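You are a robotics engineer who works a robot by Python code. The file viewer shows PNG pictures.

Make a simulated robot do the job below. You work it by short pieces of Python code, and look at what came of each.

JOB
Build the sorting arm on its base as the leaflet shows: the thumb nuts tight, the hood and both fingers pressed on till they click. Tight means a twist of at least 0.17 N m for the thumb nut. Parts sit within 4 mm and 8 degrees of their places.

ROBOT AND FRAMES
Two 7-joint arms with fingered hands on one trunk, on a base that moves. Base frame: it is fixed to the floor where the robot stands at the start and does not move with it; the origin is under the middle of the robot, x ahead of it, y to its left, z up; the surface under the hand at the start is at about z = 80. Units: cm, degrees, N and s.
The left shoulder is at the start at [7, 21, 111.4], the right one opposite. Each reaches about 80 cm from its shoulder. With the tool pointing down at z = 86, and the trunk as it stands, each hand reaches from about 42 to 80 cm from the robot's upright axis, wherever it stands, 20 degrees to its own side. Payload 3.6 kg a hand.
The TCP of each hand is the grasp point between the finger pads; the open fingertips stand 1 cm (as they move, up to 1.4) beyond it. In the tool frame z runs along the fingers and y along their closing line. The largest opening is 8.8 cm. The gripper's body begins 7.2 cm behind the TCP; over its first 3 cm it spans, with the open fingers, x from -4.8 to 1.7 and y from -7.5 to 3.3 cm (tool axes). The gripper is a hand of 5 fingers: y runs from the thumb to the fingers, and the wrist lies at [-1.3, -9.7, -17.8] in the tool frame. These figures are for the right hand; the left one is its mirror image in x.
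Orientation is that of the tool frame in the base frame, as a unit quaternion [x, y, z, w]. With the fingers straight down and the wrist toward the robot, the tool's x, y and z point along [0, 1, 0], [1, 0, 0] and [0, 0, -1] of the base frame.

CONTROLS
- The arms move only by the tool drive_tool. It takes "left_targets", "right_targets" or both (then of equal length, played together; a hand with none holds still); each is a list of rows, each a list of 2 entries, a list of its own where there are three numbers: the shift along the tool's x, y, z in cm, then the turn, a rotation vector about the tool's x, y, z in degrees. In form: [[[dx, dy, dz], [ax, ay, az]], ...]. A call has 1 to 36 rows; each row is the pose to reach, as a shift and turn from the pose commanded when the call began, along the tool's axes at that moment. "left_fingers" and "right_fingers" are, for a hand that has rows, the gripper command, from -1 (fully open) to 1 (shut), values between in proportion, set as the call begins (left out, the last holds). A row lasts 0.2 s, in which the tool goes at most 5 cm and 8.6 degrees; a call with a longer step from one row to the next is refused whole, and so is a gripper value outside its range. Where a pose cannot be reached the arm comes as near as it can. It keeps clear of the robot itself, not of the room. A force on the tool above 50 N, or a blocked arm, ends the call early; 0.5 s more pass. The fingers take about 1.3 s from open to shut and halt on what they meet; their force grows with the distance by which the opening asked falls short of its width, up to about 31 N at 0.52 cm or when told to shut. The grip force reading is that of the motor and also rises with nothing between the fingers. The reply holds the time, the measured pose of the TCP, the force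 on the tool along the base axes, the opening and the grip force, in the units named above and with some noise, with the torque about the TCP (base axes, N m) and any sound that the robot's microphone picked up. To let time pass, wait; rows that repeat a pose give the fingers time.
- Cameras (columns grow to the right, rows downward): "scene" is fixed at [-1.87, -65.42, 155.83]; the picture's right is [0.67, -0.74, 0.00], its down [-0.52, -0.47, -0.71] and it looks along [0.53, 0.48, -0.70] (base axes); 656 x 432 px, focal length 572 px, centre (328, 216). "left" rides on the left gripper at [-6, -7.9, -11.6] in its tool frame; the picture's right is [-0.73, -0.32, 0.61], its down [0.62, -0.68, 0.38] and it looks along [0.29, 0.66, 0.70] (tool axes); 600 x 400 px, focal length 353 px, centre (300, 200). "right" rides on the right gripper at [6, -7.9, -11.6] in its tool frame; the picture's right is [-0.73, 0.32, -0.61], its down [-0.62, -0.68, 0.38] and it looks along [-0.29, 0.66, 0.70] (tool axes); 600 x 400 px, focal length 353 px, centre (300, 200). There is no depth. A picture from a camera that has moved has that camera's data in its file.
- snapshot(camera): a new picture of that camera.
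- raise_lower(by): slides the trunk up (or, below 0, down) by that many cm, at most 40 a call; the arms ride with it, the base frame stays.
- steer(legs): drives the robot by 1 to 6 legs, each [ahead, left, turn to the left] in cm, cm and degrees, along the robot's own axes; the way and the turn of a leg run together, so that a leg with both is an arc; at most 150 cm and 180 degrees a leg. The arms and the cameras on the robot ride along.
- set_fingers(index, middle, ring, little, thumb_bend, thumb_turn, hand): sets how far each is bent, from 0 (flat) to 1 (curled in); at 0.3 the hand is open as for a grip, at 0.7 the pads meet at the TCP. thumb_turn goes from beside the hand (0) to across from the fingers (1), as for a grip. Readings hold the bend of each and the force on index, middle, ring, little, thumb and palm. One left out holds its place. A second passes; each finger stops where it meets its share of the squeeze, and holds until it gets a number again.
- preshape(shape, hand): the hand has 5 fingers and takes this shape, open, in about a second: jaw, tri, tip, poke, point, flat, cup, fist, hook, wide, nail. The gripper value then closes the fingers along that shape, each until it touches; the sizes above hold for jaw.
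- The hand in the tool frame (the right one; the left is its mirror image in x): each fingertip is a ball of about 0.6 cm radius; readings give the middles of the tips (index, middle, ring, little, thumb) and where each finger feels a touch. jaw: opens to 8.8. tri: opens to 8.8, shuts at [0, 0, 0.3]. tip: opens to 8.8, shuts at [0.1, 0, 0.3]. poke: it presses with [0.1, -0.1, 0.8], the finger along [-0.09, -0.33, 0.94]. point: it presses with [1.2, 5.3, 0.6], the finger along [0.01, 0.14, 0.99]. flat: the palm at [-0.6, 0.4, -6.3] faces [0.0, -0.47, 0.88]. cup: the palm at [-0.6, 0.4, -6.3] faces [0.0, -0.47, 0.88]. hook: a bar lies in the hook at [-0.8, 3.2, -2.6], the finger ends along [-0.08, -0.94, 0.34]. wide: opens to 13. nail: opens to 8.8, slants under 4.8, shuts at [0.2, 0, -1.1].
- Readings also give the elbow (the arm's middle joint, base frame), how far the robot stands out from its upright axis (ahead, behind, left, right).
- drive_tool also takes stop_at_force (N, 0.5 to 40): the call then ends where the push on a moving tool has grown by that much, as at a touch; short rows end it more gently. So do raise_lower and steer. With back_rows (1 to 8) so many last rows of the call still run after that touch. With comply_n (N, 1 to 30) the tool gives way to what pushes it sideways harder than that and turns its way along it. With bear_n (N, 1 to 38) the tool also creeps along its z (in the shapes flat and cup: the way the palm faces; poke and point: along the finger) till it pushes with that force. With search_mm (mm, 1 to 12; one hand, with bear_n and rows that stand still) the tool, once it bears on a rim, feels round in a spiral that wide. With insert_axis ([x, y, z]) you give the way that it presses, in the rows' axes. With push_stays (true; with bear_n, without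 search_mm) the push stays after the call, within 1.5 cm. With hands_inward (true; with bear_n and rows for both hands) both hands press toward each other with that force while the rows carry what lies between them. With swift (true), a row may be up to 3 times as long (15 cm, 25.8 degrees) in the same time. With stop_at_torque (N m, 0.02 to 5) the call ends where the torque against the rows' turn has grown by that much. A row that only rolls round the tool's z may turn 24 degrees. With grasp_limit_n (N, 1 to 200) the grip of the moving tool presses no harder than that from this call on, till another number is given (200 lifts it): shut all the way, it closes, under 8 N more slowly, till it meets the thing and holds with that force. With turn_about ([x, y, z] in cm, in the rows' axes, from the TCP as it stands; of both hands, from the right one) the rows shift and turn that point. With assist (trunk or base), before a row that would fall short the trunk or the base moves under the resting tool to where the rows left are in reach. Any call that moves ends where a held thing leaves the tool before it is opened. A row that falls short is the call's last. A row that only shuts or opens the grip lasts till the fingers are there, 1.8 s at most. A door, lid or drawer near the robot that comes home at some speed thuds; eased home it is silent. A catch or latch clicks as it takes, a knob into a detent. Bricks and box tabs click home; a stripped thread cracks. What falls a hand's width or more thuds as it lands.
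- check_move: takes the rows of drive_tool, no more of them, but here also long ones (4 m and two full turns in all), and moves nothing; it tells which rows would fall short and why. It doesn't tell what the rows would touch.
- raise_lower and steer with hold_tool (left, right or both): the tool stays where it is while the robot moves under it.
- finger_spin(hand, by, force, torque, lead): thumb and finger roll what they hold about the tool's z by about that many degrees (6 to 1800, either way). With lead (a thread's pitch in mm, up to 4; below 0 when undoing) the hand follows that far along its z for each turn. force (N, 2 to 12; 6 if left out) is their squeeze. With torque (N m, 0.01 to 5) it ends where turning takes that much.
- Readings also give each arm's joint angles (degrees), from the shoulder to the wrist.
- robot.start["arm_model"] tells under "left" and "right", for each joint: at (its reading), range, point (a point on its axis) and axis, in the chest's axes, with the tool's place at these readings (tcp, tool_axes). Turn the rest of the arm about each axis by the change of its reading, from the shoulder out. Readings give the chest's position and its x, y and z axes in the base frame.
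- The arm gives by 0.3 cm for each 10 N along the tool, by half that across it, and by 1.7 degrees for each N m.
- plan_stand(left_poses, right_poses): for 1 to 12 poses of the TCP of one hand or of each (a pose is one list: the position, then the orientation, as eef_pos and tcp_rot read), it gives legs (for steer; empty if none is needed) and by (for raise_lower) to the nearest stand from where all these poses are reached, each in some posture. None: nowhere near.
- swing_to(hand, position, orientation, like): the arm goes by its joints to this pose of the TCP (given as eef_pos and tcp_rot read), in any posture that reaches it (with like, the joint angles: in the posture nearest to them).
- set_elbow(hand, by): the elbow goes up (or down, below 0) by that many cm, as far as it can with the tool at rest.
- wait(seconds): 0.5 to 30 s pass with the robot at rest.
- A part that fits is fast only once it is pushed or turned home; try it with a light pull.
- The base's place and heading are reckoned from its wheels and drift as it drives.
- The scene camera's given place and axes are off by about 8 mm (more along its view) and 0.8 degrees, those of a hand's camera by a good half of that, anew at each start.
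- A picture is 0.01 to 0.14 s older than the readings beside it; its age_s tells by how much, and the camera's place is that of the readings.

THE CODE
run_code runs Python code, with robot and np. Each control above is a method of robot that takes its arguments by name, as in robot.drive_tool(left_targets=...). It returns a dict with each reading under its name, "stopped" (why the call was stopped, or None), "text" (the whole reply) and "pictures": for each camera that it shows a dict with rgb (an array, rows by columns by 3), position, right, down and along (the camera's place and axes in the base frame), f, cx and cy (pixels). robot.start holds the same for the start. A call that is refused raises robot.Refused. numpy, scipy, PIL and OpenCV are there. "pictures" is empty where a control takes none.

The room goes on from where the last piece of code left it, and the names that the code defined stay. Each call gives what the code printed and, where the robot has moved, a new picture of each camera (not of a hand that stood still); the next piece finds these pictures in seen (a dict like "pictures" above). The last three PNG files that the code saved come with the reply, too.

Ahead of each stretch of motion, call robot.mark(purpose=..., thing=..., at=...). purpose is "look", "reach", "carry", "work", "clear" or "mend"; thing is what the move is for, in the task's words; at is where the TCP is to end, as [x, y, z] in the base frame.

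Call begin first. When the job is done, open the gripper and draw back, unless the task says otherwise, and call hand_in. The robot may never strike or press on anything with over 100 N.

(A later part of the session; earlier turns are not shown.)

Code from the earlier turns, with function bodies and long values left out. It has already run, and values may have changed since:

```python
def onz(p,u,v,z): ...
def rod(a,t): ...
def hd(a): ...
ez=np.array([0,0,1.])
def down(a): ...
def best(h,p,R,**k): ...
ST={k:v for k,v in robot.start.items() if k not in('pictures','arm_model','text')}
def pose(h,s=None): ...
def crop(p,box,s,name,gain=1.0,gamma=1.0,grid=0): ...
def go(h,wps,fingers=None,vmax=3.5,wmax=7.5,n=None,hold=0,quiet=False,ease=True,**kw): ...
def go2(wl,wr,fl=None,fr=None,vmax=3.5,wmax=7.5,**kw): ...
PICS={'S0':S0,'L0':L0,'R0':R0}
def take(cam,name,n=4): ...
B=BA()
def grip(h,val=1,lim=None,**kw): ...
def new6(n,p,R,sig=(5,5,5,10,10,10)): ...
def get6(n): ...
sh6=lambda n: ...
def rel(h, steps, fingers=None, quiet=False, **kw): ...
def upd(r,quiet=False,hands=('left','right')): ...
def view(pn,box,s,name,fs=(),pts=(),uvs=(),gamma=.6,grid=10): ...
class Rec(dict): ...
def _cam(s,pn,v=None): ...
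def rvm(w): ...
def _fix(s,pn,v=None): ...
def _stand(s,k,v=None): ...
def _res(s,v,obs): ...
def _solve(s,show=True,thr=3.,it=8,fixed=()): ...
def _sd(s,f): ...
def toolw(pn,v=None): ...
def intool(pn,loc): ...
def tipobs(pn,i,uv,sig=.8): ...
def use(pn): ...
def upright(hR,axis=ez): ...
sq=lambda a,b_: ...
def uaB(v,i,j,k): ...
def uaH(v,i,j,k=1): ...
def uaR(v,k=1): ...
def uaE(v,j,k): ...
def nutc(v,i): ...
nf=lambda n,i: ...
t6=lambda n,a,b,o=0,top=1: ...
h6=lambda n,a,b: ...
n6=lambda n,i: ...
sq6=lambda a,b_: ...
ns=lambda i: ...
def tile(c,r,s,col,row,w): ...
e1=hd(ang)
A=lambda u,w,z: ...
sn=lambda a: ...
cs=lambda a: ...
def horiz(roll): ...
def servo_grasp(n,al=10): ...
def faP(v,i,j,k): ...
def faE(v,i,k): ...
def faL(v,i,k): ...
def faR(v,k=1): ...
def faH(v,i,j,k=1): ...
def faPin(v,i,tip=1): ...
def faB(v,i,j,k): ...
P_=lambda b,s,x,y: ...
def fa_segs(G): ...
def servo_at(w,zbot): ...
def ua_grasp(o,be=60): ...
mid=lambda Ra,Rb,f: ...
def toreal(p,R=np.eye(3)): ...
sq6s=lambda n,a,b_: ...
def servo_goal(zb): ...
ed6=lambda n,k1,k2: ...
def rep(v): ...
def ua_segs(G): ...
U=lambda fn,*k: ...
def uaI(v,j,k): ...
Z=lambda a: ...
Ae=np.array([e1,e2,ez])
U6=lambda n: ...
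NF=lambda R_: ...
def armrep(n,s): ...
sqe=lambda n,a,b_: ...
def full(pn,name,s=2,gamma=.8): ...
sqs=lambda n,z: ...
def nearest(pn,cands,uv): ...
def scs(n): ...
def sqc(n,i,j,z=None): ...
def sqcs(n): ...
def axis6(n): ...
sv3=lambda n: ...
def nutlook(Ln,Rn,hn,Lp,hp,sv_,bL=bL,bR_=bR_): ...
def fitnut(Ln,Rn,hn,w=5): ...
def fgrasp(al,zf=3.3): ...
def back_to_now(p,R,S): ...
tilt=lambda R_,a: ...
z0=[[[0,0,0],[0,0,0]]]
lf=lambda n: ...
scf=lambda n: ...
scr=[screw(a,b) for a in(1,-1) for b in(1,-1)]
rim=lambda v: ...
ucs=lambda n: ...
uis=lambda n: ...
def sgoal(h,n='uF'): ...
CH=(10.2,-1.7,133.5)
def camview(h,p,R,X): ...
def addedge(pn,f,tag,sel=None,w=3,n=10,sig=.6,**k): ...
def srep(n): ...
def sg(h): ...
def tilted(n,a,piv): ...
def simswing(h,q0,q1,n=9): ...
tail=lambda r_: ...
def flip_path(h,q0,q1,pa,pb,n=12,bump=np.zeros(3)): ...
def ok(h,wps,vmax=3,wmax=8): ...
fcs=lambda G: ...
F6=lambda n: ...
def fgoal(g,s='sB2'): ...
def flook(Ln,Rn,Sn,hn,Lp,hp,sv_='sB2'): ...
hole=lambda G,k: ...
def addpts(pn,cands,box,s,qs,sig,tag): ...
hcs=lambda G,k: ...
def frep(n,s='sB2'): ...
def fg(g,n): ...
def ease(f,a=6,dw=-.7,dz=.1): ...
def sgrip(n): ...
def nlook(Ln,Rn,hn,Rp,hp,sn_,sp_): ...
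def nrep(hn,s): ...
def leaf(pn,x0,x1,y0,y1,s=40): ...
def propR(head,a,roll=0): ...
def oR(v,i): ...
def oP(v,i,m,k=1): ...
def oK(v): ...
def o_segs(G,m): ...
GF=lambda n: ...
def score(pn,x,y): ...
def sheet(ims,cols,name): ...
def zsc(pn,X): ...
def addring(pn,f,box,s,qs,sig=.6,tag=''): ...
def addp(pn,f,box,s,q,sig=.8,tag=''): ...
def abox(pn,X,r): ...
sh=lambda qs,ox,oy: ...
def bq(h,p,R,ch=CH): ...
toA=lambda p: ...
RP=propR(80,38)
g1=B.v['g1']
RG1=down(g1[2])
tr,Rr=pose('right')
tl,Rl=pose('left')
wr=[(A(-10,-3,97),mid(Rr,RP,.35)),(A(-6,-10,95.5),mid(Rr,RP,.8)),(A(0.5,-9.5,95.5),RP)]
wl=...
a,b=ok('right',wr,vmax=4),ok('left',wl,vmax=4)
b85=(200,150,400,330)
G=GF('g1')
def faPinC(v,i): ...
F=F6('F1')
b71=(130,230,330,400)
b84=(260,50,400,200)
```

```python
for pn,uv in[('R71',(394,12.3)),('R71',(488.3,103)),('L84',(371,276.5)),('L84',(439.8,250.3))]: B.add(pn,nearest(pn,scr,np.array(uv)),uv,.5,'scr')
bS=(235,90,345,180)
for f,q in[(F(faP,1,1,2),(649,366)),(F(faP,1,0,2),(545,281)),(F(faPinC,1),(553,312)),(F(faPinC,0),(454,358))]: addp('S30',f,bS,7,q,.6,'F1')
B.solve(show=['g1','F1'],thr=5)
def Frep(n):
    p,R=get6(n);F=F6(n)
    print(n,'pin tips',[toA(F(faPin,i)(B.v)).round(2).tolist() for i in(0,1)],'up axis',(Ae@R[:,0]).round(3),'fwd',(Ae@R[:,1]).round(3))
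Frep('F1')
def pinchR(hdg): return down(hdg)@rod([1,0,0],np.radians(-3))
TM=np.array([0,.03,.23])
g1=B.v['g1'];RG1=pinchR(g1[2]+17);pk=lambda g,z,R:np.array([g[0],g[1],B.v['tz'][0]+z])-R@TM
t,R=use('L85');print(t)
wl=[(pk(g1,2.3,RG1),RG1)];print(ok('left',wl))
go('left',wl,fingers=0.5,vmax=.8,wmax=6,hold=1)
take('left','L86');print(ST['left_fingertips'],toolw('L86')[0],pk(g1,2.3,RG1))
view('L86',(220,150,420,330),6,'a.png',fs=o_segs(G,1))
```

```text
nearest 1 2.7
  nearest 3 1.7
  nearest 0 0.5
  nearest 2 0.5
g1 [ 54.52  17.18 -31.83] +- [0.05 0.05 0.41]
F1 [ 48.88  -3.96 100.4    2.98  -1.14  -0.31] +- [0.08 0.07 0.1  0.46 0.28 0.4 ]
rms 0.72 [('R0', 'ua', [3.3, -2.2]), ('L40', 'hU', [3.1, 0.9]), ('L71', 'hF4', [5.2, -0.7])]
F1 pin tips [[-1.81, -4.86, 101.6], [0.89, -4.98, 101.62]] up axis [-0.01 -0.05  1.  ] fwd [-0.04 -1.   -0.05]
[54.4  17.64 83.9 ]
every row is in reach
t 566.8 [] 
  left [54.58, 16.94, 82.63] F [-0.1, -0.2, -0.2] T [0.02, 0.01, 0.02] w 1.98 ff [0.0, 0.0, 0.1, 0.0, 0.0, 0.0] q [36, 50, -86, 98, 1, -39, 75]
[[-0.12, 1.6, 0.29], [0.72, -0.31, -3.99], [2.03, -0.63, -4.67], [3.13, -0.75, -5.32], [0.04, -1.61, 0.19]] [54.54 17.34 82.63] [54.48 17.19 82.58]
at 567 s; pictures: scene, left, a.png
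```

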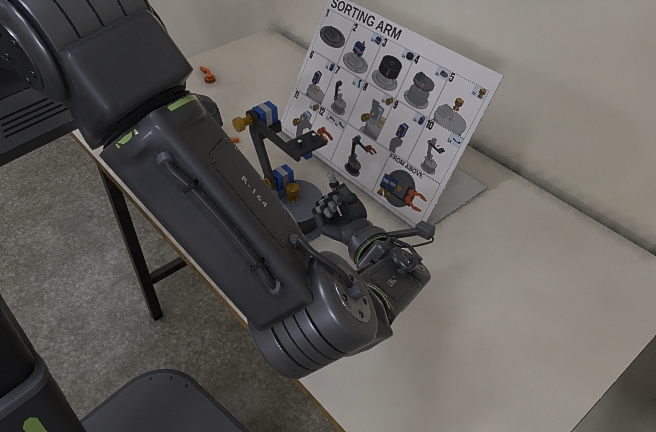

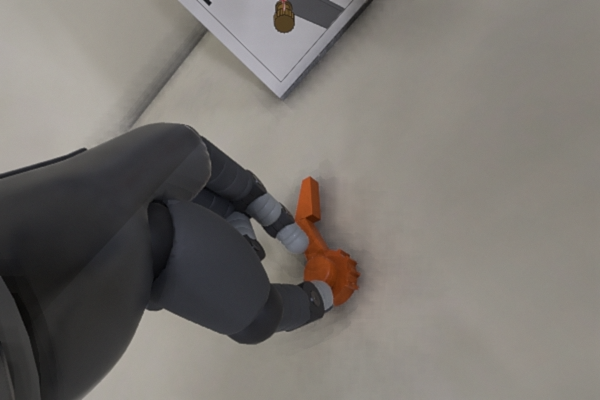

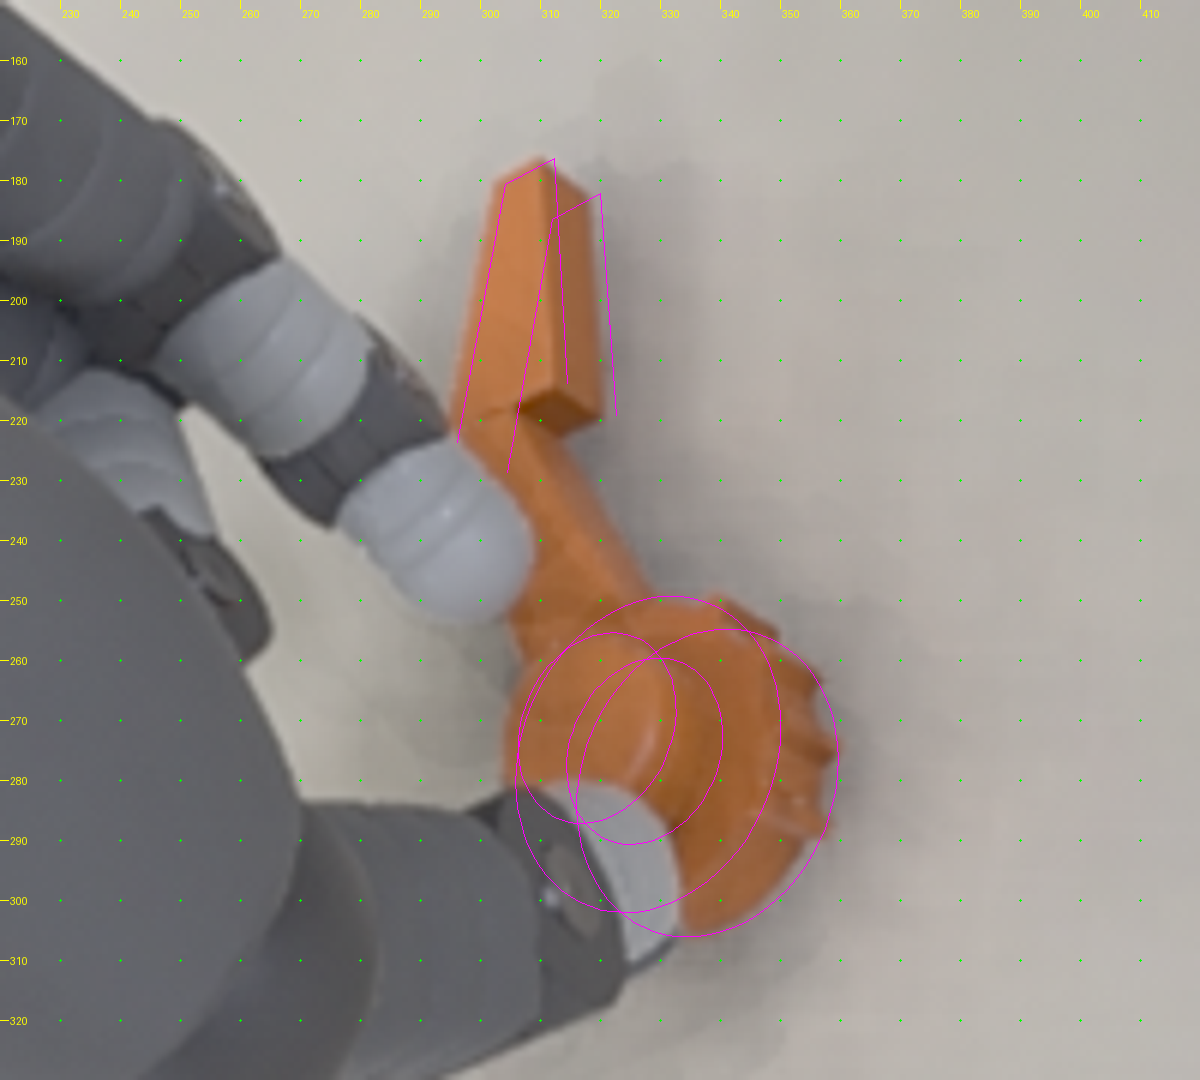

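```python
b86=(220,150,420,330)
for i,k,q in[(2,1,(540,158)),(3,1,(493,184)),(2,0,(590,192)),(1,1,(555,388)),(1,0,(603,415)),(0,1,(447,432))]: addp('L86',G(oP,i,1,k),b86,6,q,tag='oP%d%d'%(i,k))
addring('L86',G(oR,0),b86,6,[(700,935),(760,905),(800,850)],tag='hb');addring('L86',G(oR,3),b86,6,[(657,700),(652,745),(630,772)],tag='kt');addring('L86',G(oR,1),b86,6,[(503,760),(512,690)],tag='ht')
B.solve(show=['g1','og'],thr=5)
g1=B.v['g1'];TM=np.array([-.04,0,.23]);t,R=use('L86');print(t,pk(g1,2.3,RG1))
go('left',[(pk(g1,2.0,RG1),RG1),(pk(g1,1.15,RG1),RG1)],vmax=.15,ease=False,stop_at_force=1.2)
take('left','L87');t,R=toolw('L87');print(ST['left_fingertips'],ST['left_touch'],t,'ball z',(t+R@TM)[2]-B.v['tz'][0])
view('L87',b86,6,'a.png',fs=o_segs(G,1))
```

```text
g1 [ 54.53  17.21 -31.83] +- [0.05 0.04 0.38]
og [1.25 0.86 0.74 1.49] +- [0.01 0.03 0.01 0.02]
rms 0.72 [('R0', 'ua', [3.3, -2.2]), ('L40', 'hU', [3.1, 0.9]), ('L71', 'hF4', [5.2, -0.7])]
[54.5  17.29 82.56] [54.53 17.25 82.59]
t 568.8 ["stopped in row 8 (left hand): the force on the tool changed by as much as was asked; the commanded pose now lies on the row's line, as far along as the tool got"] 
  left [54.75, 16.82, 81.79] F [-0.3, 0.6, 0.3] T [-0.01, 0.02, 0.03] w 2.23 ff [0.0, 0.0, 0.0, 0.0, 0.0, 0.0] q [37, 49, -87, 96, 0, -38, 77]
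[[0.01, 1.69, 0.33], [0.72, -0.31, -3.99], [2.03, -0.63, -4.67], [3.13, -0.75, -5.32], [-0.03, -1.77, 0.16]] [[-0.72, 1.03, 0.26], [0.73, 1.03, 0.28], None, None, [0.01, -1.41, 0.2]] [54.58 17.29 81.81] ball z 1.5234241654981275
at 569 s; pictures: scene, left, a.png
```

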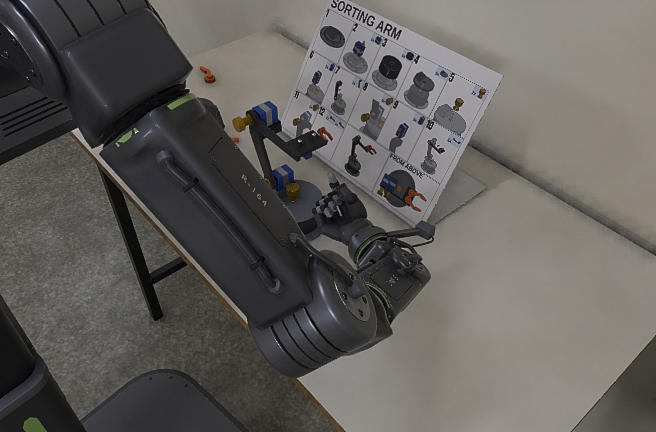

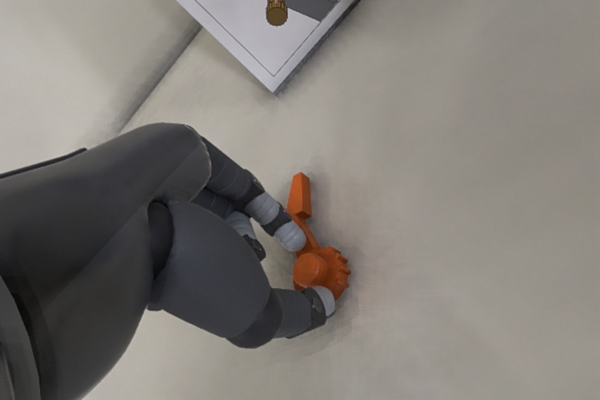

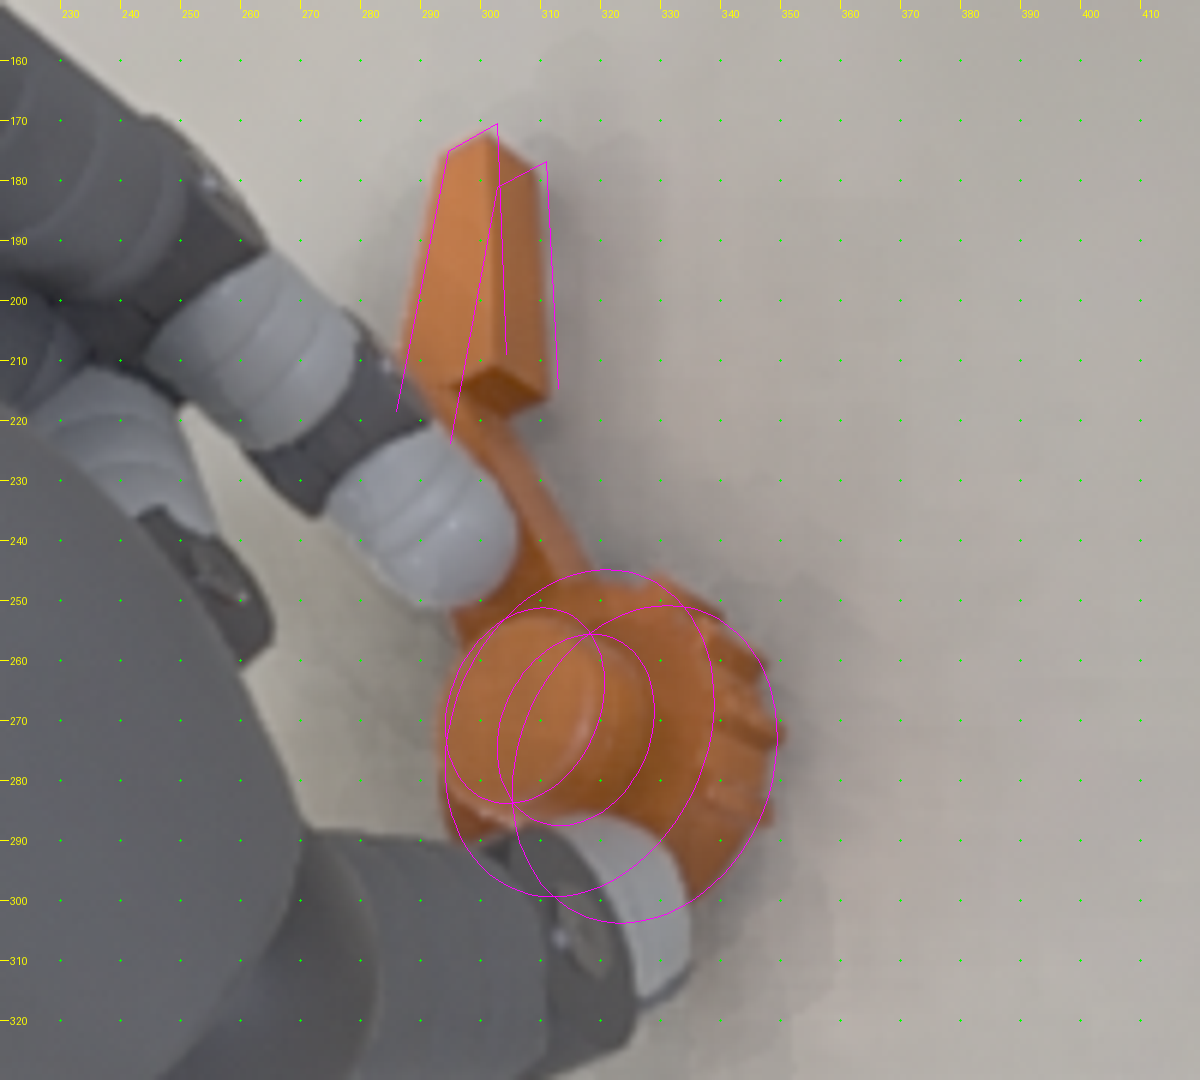

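```python
for i,k,q in[(2,1,(487,132)),(3,1,(440,155)),(2,0,(538,170)),(1,1,(495,366)),(1,0,(550,400))]: addp('L87',G(oP,i,1,k),b86,6,q,tag='oP%d%d'%(i,k))
addring('L87',G(oR,3),b86,6,[(440,740),(455,790),(500,812),(550,795),(585,740),(595,680),(575,630),(530,615),(480,640)],tag='kt');addring('L87',G(oR,0),b86,6,[(700,895),(735,855)],tag='hb')
B.solve(show=['g1','og','oa'],thr=5)
def intool(pn,f):
    def g(v):
        t,R=toolw(pn,v);return R.T@(f(v)-t)
    return B.est(g)
print(intool('L87',G(oK)))
view('L87',b86,6,'a.png',fs=o_segs(G,1))
```

```text
g1 [ 54.54  17.22 -31.73] +- [0.05 0.04 0.35]
og [1.25 0.86 0.74 1.48] +- [0.01 0.03 0.01 0.02]
oa [3.59 1.65 3.61 0.42 6.15 0.29 0.88 0.77] +- [0.03 0.03 0.02 0.03 0.03 0.03 0.04 0.02]
rms 0.72 [('R0', 'ua', [3.3, -2.2]), ('L40', 'hU', [3.1, 0.9]), ('L71', 'hF4', [5.2, -0.7])]
(array([-0.01, -0.06,  0.26]), array([0.03, 0.03, 0.05]))
at 569 s; pictures: a.png
```

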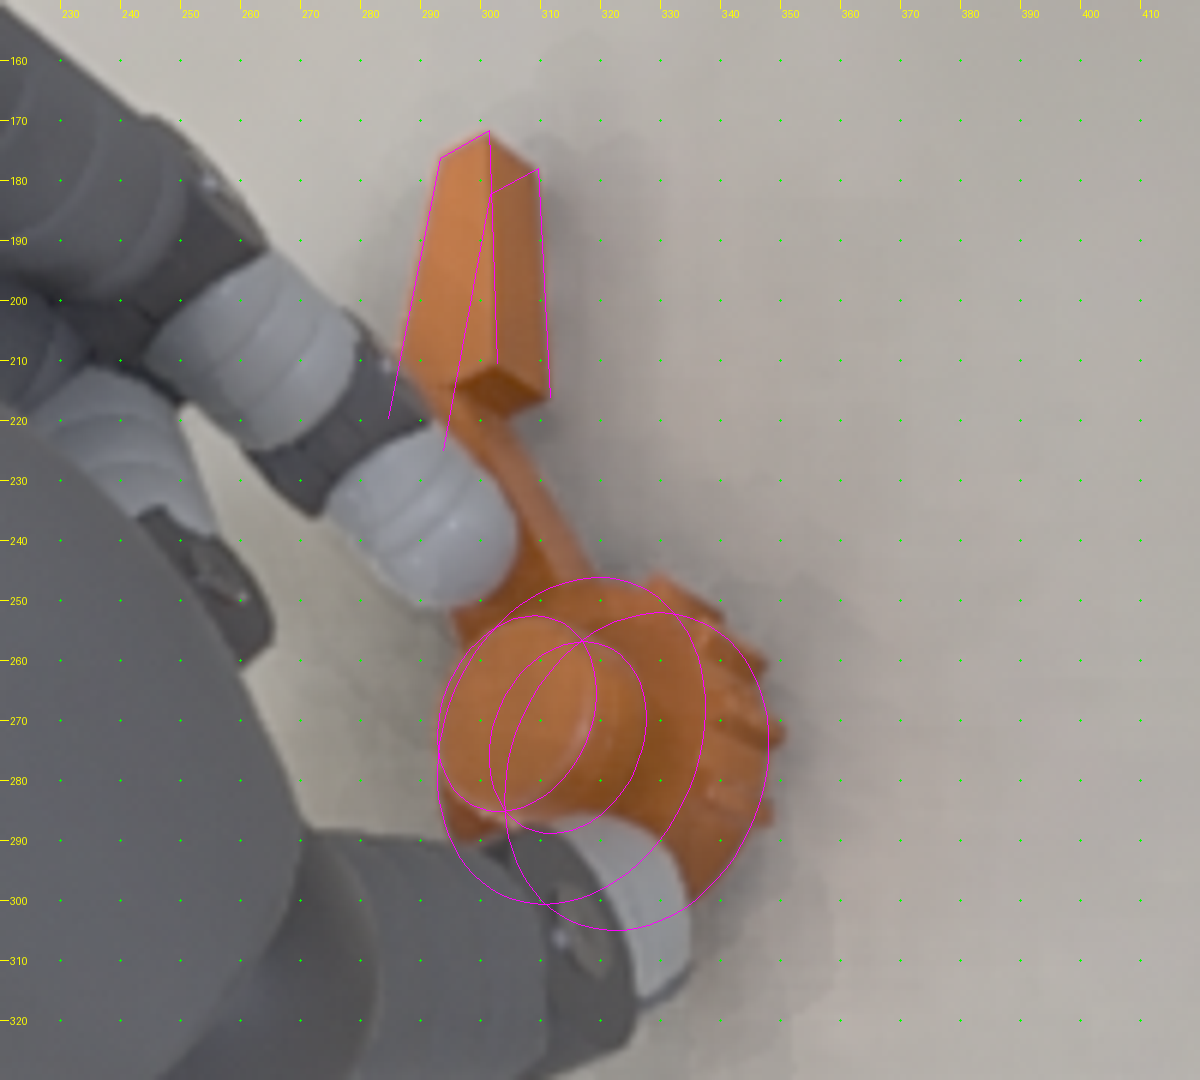

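```python
rel('left',[[0,0,-.08]],quiet=True)
grip('left',1,8)
take('left','L88')
view('L88',b86,6,'a.png',fs=o_segs(G,1))
```

```text
t 570.0 [] 
  left [54.68, 16.83, 81.89] F [0.45, -0.02, 2.13] T [-0.03, -0.06, 0.02] w 0.82 ff [5.1, 0.0, 0.0, 0.0, 1.6, 0.0] q [36, 49, -87, 96, 0, -38, 77]
  tips [[-0.08, 0.68, 0.34], [0.72, -0.31, -3.99], [2.03, -0.63, -4.67], [3.13, -0.75, -5.32], [-0.03, -1.67, 0.19]] gf 7.9 {'left_touch': [[-0.24, 0.81, 0.78], None, None, None, [-0.03, -1.26, 0.34]]}
at 570 s; pictures: scene, left, a.png
```

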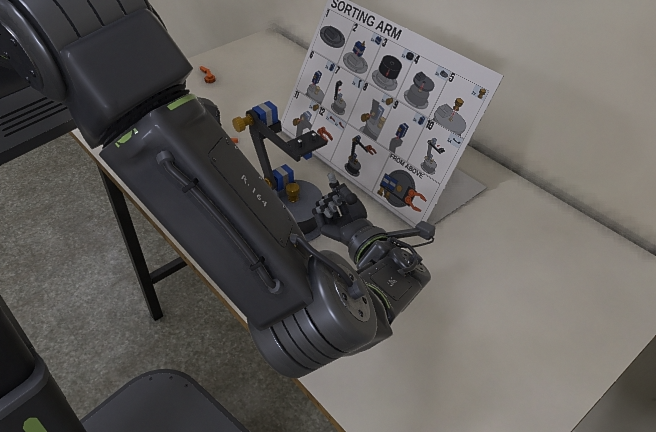

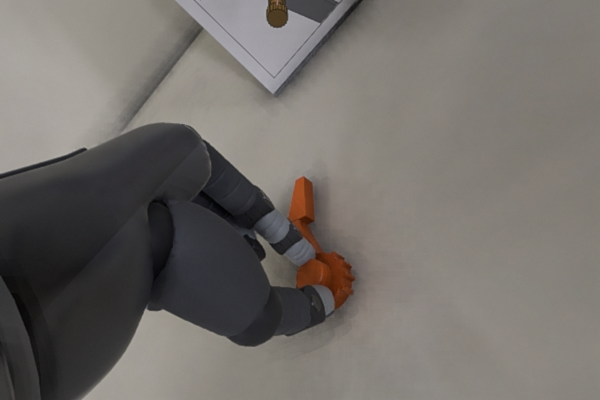

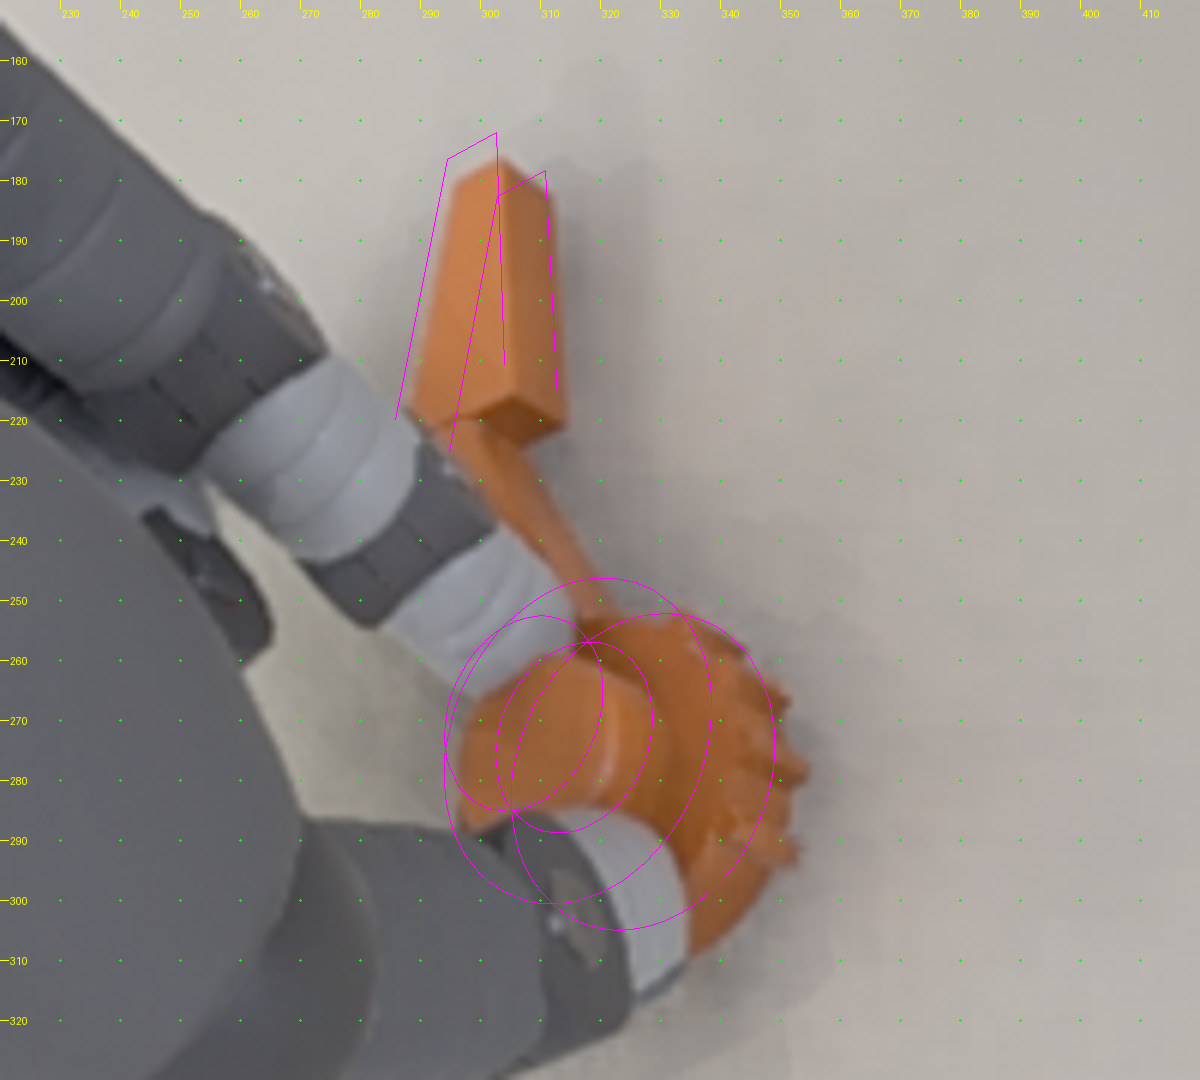

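```python
def Rz(a): return rod([0,0,1],np.radians(a))
g1=B.v['g1'];new6('h1',np.array([g1[0],g1[1],B.v['tz'][0]]),Rz(g1[2]),sig=(.6,.6,.1,4,4,6));H=F6('h1')
for i,k,q in[(2,1,(500,157)),(3,1,(455,184)),(2,0,(552,195)),(1,1,(513,395)),(1,0,(567,426))]: addp('L88',H(oP,i,1,k),b86,6,q,.6,tag='h1')
addring('L88',H(oR,3),b86,6,[(458,770),(465,720),(614,720),(610,780)],tag='h1');addring('L88',H(oR,0),b86,6,[(690,955),(740,915),(770,870)],tag='h1')
B.solve(show=['h1'],thr=5)
print(intool('L88',H(oK)));t,R=toolw('L88');print(t)
tips=np.array(ST['left_fingertips']);p,Rh=get6('h1')
for nm,q in[('index',tips[0]),('thumb',tips[4]),('it',ST['left_touch'][0]),('tt',ST['left_touch'][4])]:
    l=Rh.T@(t+R@np.array(q)-p);print(nm,l.round(2),'r',np.hypot(*l[:2]).round(2))
view('L88',b86,6,'a.png',fs=o_segs(H,1))
r=robot.wait(seconds=.5);upd(r,hands=('left',));print(r['left_fingertips'],r['left_touch'],r['left_gripper_force'])
```

```text
h1 [ 57.87  16.52  77.92  39.34 -19.69   0.18] +- [0.12 0.1  0.09 2.16 1.21 0.8 ]
rms 20.48 [('L6', '', [3.1, 0.2]), ('L6', '', [2.3, -4.3]), ('L6', 'h1', [-198.4, 172.7]), ('L6', 'h1', [-192.9, 131.2]), ('L6', 'h1', [-223.2, 112.1]), ('L6', 'h1', [-165.0, 115.3]), ('L6', 'h1', [-223.4, 150.6]), ('L6', 'h1', [-152.7, 168.6]), (None, '', [2.8]), ('R0', 'ua', [3.1, -2.2]), ('L40', 'hU', [3.0, 0.8]), ('L71', 'hF4', [5.0, -1.1]), ('L88', 'h1', [4.7, 5.3]), ('L88', 'h1', [-5.1, 6.3]), ('L88', 'h1', [3.4, -3.1]), ('L88', 'h1', [-6.8, -1.2]), ('L88', 'h1', [20.6, 14.8, -0.1, 9.9]), ('L88', 'h1', [19.3, 17.0, 14.5])]
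(array([0.24, 1.72, 3.09]), array([0.08, 0.08, 0.11]))
[55.53 15.94 81.93]
index [-1.26  1.38  3.73] r 1.87
thumb [-3.55  0.91  3.99] r 3.66
it [-1.04  1.01  3.51] r 1.45
tt [-3.14  0.92  3.85] r 3.27
t 570.5 [] 
  left [54.61, 16.79, 81.84] F [-0.18, -0.16, 2.47] T [-0.01, 0.04, 0.02] w 1.06 ff [8.3, 0.0, 0.0, 0.0, 9.2, 0.0] q [36, 49, -87, 96, 0, -38, 77]
[[-0.08, 0.66, 0.27], [0.69, -0.3, -4.4], [2.15, -0.65, -4.99], [3.02, -0.73, -5.53], [-0.04, -1.42, 0.24]] [[-0.08, 0.41, 0.34], None, None, None, [-0.04, -1.15, 0.33]] 7.8
at 571 s; pictures: scene, a.png
```

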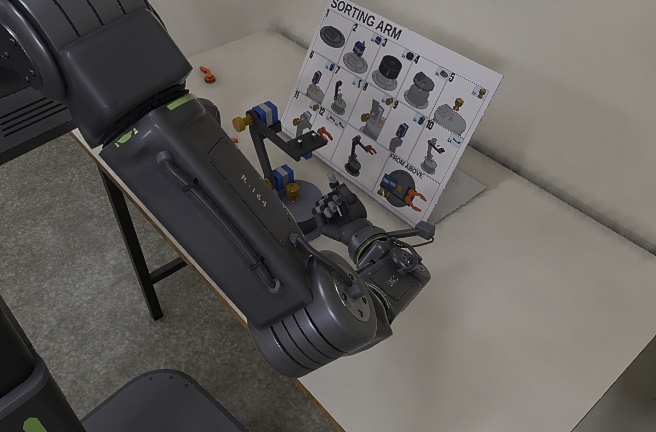

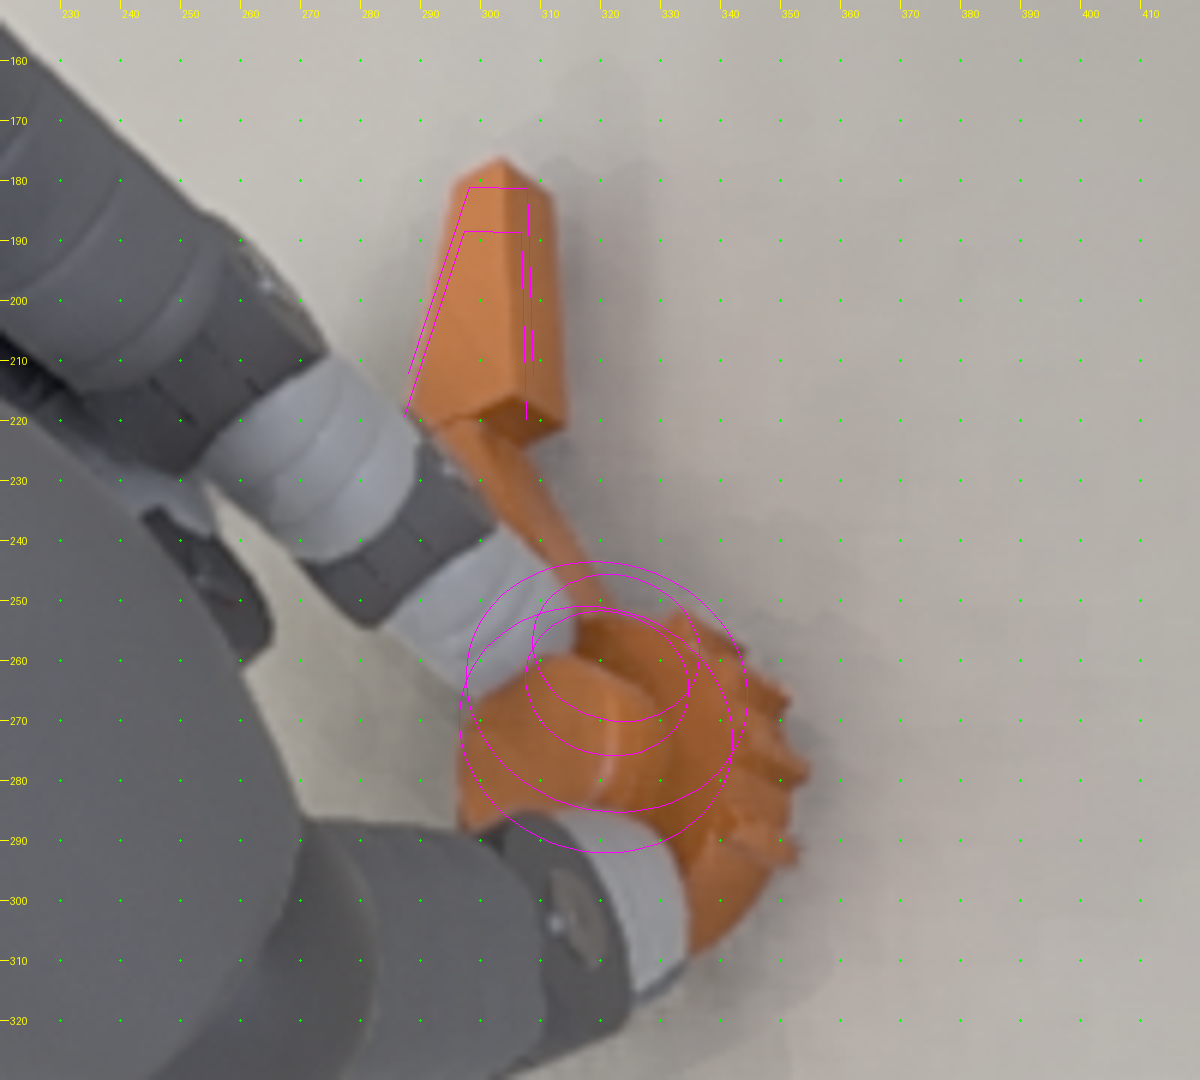

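```python
def uses(o,n):
    r=Rec(B.v);B.res(r,[o]);return n in r.used
n0=len(B.obs);B.obs=[o for o in B.obs if not uses(o,'h1')];print(n0-len(B.obs))
B.v['p_L88']=np.zeros(6)
B.solve(show=['g1','og','oa','F1'],thr=5)
take('left','L89')
print([k for k in B.v if not k.startswith('p_')])
g1=B.v['g1'];new6('k1',np.array([g1[0],g1[1],B.v['tz'][0]])-.3*hd(g1[2]+17),Rz(g1[2]),sig=(.6,.6,.1,4,4,6));H=F6('k1')
view('L89',b86,6,'a.png',fs=o_segs(H,1))
```

```text
14
g1 [ 54.54  17.22 -31.73] +- [0.05 0.04 0.35]
og [1.25 0.86 0.74 1.48] +- [0.01 0.03 0.01 0.02]
oa [3.59 1.65 3.61 0.42 6.15 0.29 0.88 0.77] +- [0.03 0.03 0.02 0.03 0.03 0.03 0.04 0.02]
F1 [ 48.88  -3.96 100.4    2.97  -1.14  -0.3 ] +- [0.08 0.07 0.1  0.46 0.28 0.4 ]
rms 0.72 [('R0', 'ua', [3.3, -2.2]), ('L40', 'hU', [3.1, 0.9]), ('L71', 'hF4', [5.2, -0.7])]
['c_left', 'c_right', 'c_scene', 'tz', 'servo', 's1', 'base', 'scr', 'lfBR', 'lfBL', 'nutFtop', 's1b', 'pk', 'h1', 'hood', 'hd', 'turn', 'tt', 'turn2', 'lfBRc', 'hh', 'ringp', 'hh2', 'bR', 'sq', 'ua', 'u', 'uab', 'nut', 'n1', 'n2', 'n3', 'ht', 'ht2', 'ts', 'stud', 'hn', 'hn2', 'sA', 'sB', 'stand1', 'f', 'fa', 'fp', 'fb', 'stand2', 'hA', 'hA2', 'hA3', 'sA2', 'upk', 'hU', 'hn3', 'hU2', 'hn4', 'sA3', 'sA4', 'hn5', 'hn6', 'sA5', 'hn7', 'hn8', 'hn9', 'hn10', 'hn11', 'stand3', 'stand4', 'uF', 'hB', 'hB2', 'hB3', 'sB2', 'uF2', 'hF', 'hF2', 'hF3', 'hm', 'hF4', 'hF5', 'hF6', 'hF7', 'sB3', 'hm2', 'hm3', 'sB4', 'hm4', 'hm5', 'hm6', 'hm7', 'og', 'oa', 'g1', 'g2', 'F1']
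at 571 s; pictures: a.png
```

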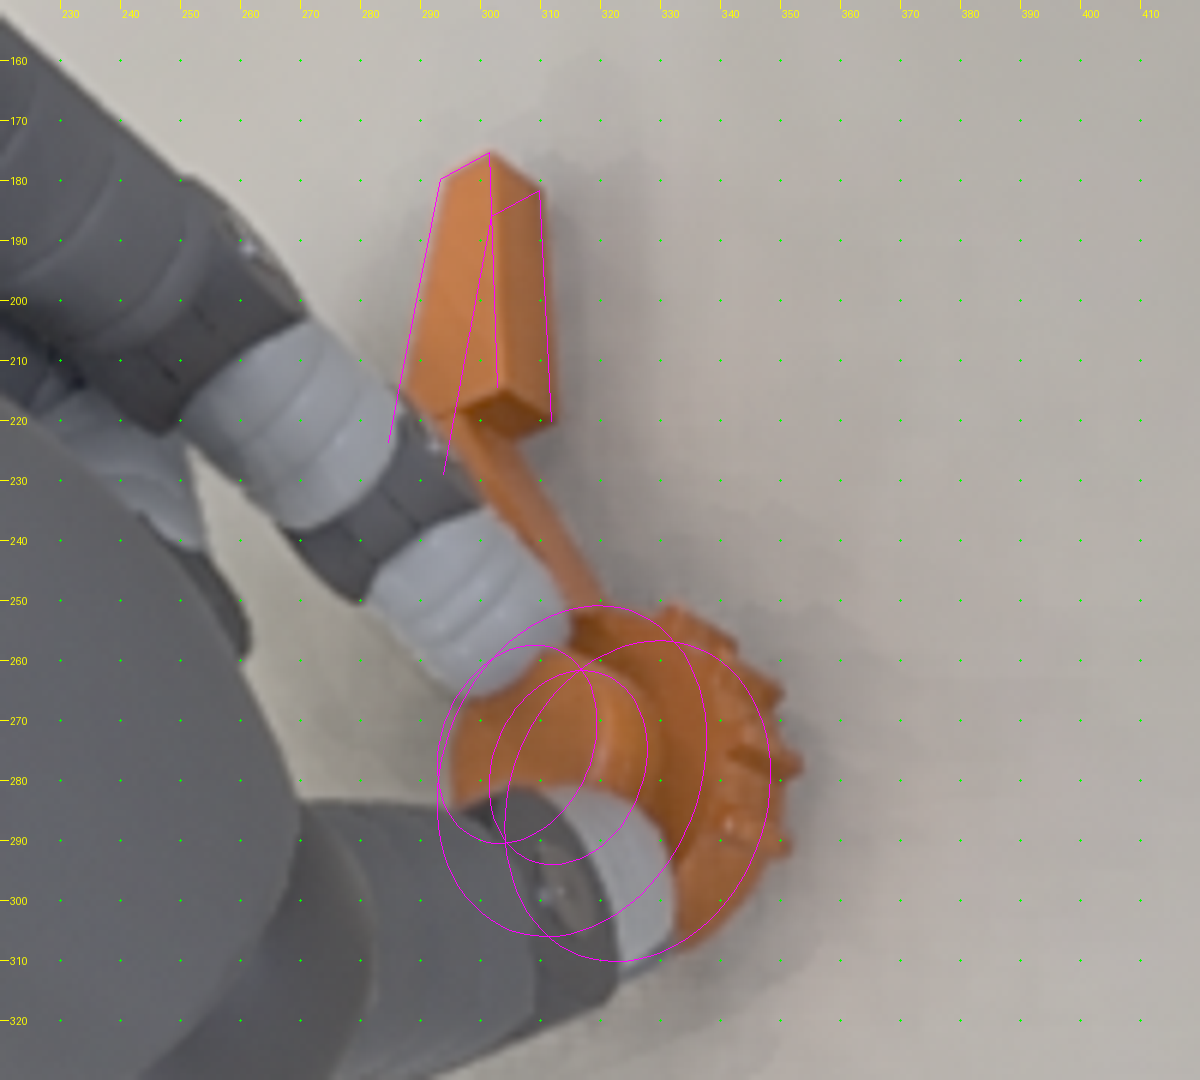

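```python
F=F6('F1');pF,RF=get6('F1')
def ggoal(Fn,i,g):
    p,R=get6(Fn);F=F6(Fn)
    return F(faPin,i,0)(B.v)+g*R[:,0],np.stack([R[:,1],R[:,2],R[:,0]],1)
print(np.linalg.det(ggoal('F1',1,0)[1]),ggoal('F1',1,0))
robot.mark(purpose='carry',thing='first finger',at=(ggoal('F1',1,1.75)[0]).round(1).tolist())
rel('left',[[0,0,.4],[0,0,1.2],[0,0,2.2],[0,0,3.5]])
take('left','L90');print(ST['left_fingertips'],ST['left_touch'])
def carry6(new,old,pa,pb,sig=(.3,.3,.2,4,4,5)):
    ta,Ra=toolw(pa);p5,R5=get6(old);tb,Rb=toolw(pb);new6(new,tb+Rb@Ra.T@(p5-ta),Rb@Ra.T@R5,sig=sig);return F6(new)
H=carry6('k2','k1','L89','L90')
view('L90',b86,6,'a.png',fs=o_segs(H,1))
```

```text
1.000000000000001 (array([ 51.33, -15.76, 100.43]), array([[-0.17,  0.99, -0.02],
       [-0.98, -0.17, -0.05],
       [-0.05,  0.01,  1.  ]]))
t 571.8 ['stopped in row 4 (left hand): the held thing left the tool; the commanded pose is now the measured one'] 
  left [54.43, 16.69, 83.26] F [0.1, -0.3, 0.2] T [-0.01, -0.02, 0.0] w 0.02 ff [0.0, 0.0, 0.0, 0.1, 0.0, 0.0] q [37, 50, -87, 100, 1, -40, 75]
[[-0.06, 0.31, 0.28], [0.69, -0.27, -4.03], [2.1, -0.57, -4.72], [3.05, -0.68, -5.16], [0.0, -0.77, 0.19]] [[-0.08, 0.41, 0.34], None, None, None, [-0.04, -1.15, 0.33]]
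at 572 s; pictures: scene, left, a.png
```

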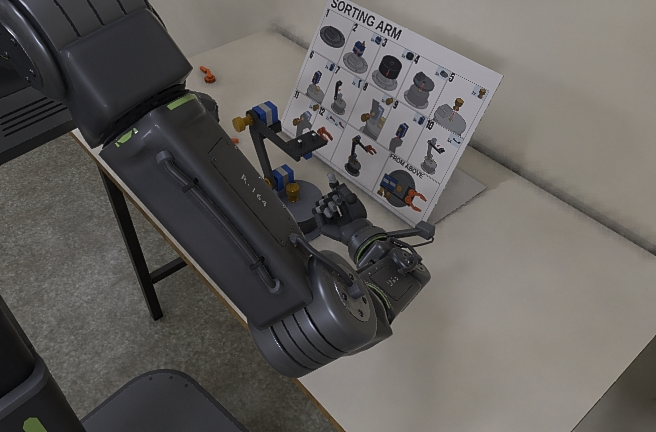

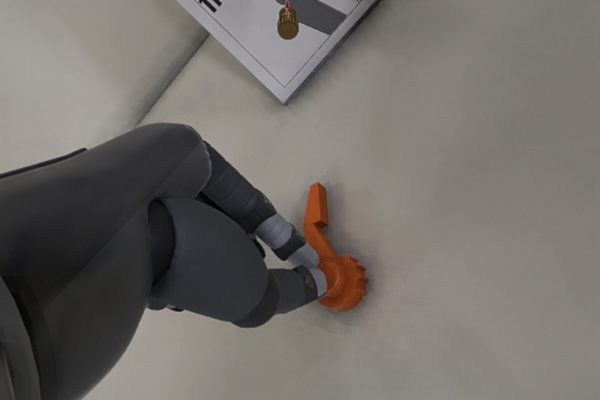

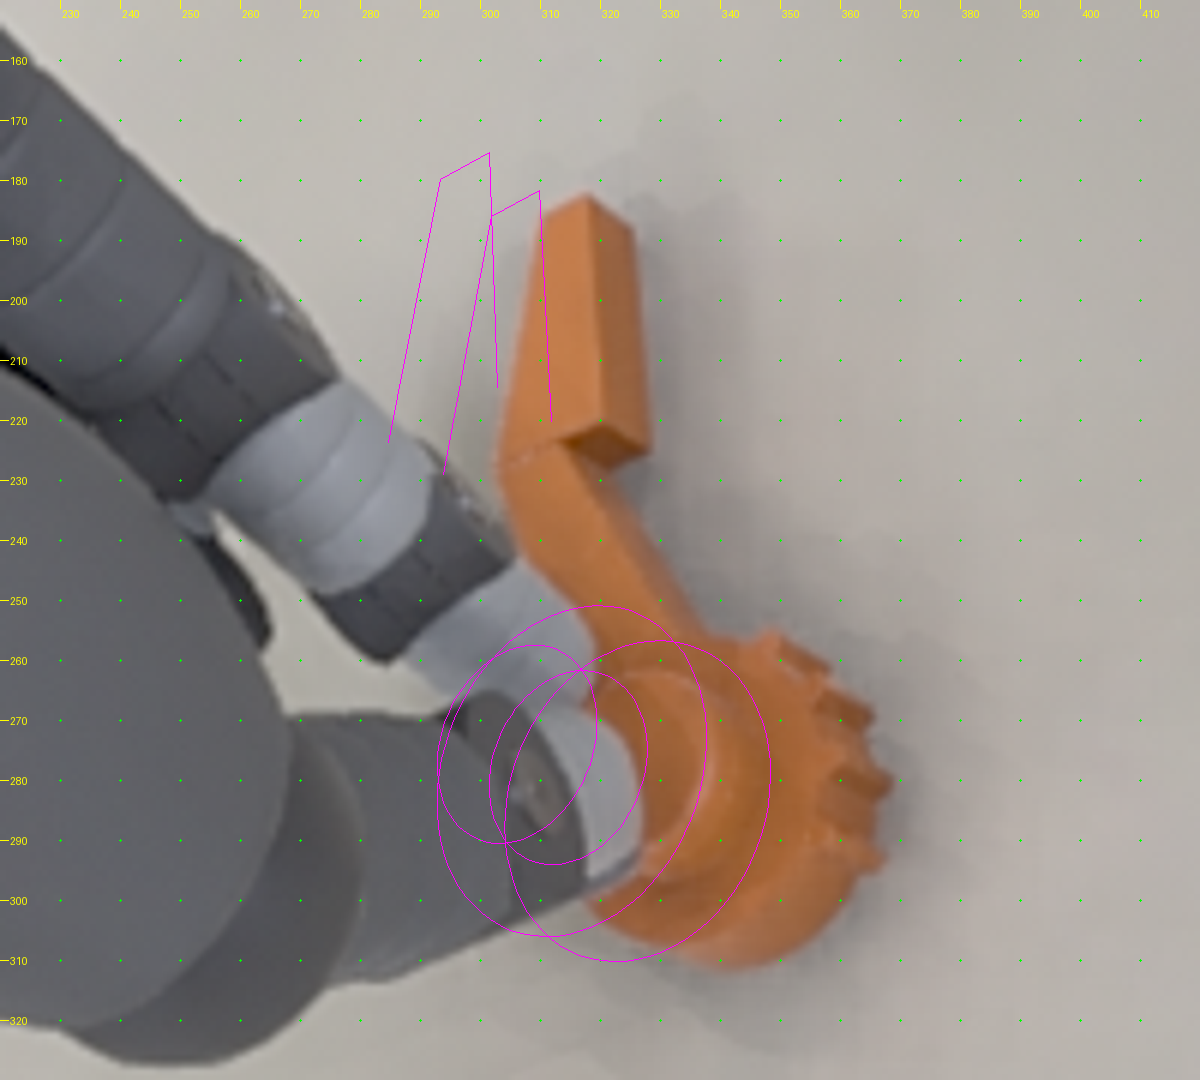

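```python
B.par('g1b',B.v['g1'],np.array([1,1,10.]));G=GF('g1b')
for i,k,q in[(2,1,(588,193)),(3,1,(540,218)),(2,0,(635,228)),(1,1,(603,422)),(1,0,(652,452)),(0,1,(495,470))]: addp('L90',G(oP,i,1,k),b86,6,q,.6,tag='g1b')
addring('L90',G(oR,3),b86,6,[(645,668),(690,695),(712,760),(700,820),(660,862)],tag='g1b');addring('L90',G(oR,0),b86,6,[(690,960),(745,968),(810,940),(855,890)],tag='g1b');addring('L90',G(oR,1),b86,6,[(587,905),(640,940)],tag='g1b')
B.solve(show=['g1b','og','oa'],thr=5)
g=B.v['g1b'];c=B.cam('L90');tz=B.v['tz'][0]
def loc(q,z):
    l=Rz(g[2]).T@(onz(c,*P_(b86,6,*q),tz+z)-[g[0],g[1],tz]);return l[:2].round(2).tolist(),round(np.hypot(*l[:2]),2),round(np.degrees(np.arctan2(l[1],l[0])))
print('teeth bottom',[loc(q,0) for q in[(832,665),(877,712),(892,783),(888,857)]]);print('tooth top',loc((770,630),.86))
print('arm inner bottom',loc((708,635),0),loc((612,472),0),'inner top',loc((650,610),.77),loc((562,445),.77))
view('L90',b86,6,'a.png',fs=o_segs(G,1))
def pinchR2(hdg,roll=0): return down(hdg)@rod([0,1,0],np.radians(roll))@rod([1,0,0],np.radians(-2))
g2=B.v['g2'];low=lambda d:np.array(CH)-[0,0,d]
print('G1',bq('left',[g[0],g[1],80.9],pinchR2(g[2]-25)),bq('left',A(.9,-5,101.5),pinchR2(-99.5-25)))
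for d in(25,-155):
  for roll in(-35,-20,0,20,35):
    R_=pinchR2(g2[2]+d,roll);print(d,roll,(-R_[:,2]).round(2),'pick',[best('left',[g2[0],g2[1],80.9],R_,chest=low(k)) for k in(0,10,20)],'place',[best('left',A(-1.8,-5,101.5),pinchR2(-99.5+d,roll),chest=low(k)) for k in(0,10)])
```

```text
g1b [ 54.15  17.21 -31.82] +- [0.09 0.08 0.41]
og [1.25 0.87 0.74 1.49] +- [0.01 0.03 0.01 0.02]
oa [3.6  1.65 3.61 0.42 6.16 0.29 0.88 0.77] +- [0.03 0.03 0.02 0.02 0.03 0.03 0.04 0.02]
rms 0.72 [('R0', 'ua', [3.3, -2.2]), ('L40', 'hU', [3.1, 0.9]), ('L71', 'hF4', [5.2, -0.7])]
teeth bottom [([0.97, -1.04], np.float64(1.42), -47), ([0.45, -1.36], np.float64(1.43), -72), ([-0.16, -1.38], np.float64(1.39), -96), ([-0.71, -1.23], np.float64(1.42), -120)]
tooth top ([1.01, -0.98], np.float64(1.41), -44)
arm inner bottom ([1.64, 0.09], np.float64(1.64), 3) ([3.6, 0.88], np.float64(3.71), 14) inner top ([1.64, 0.16], np.float64(1.64), 6) ([3.57, 0.89], np.float64(3.68), 14)
G1  60 [40, 49, -86, 84, 83, -18, -35]  25 [78, 2, -102, 72, -60, 55, 112]
25 -35 [-0.55 -0.16  0.82] pick ['  -', ' 20', ' 13'] place [' 36', ' 38']
25 -20 [-0.33 -0.11  0.94] pick ['  -', ' 16', '  8'] place [' 37', ' 38']
25 0 [ 0.01 -0.03  1.  ] pick ['  -', '  -', ' 15'] place [' 34', ' 34']
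25 20 [0.34 0.04 0.94] pick ['  -', '  -', '  -'] place [' 27', ' 27']
25 35 [0.57 0.09 0.82] pick ['  -', '  -', '  -'] place [' 13', ' 19']
-155 -35 [0.55 0.16 0.82] pick ['  -', '  -', '  -'] place ['  -', '  -']
-155 -20 [0.33 0.11 0.94] pick ['  -', '  -', '  -'] place ['  -', '  -']
-155 0 [-0.01  0.03  1.  ] pick ['  -', '  -', '  -'] place ['  -', '  -']
-155 20 [-0.34 -0.04  0.94] pick ['  -', '  -', ' 28'] place ['  -', '  -']
-155 35 [-0.57 -0.09  0.82] pick ['  -', ' 38', ' 46'] place ['  -', '  -']
at 572 s; pictures: a.png
```

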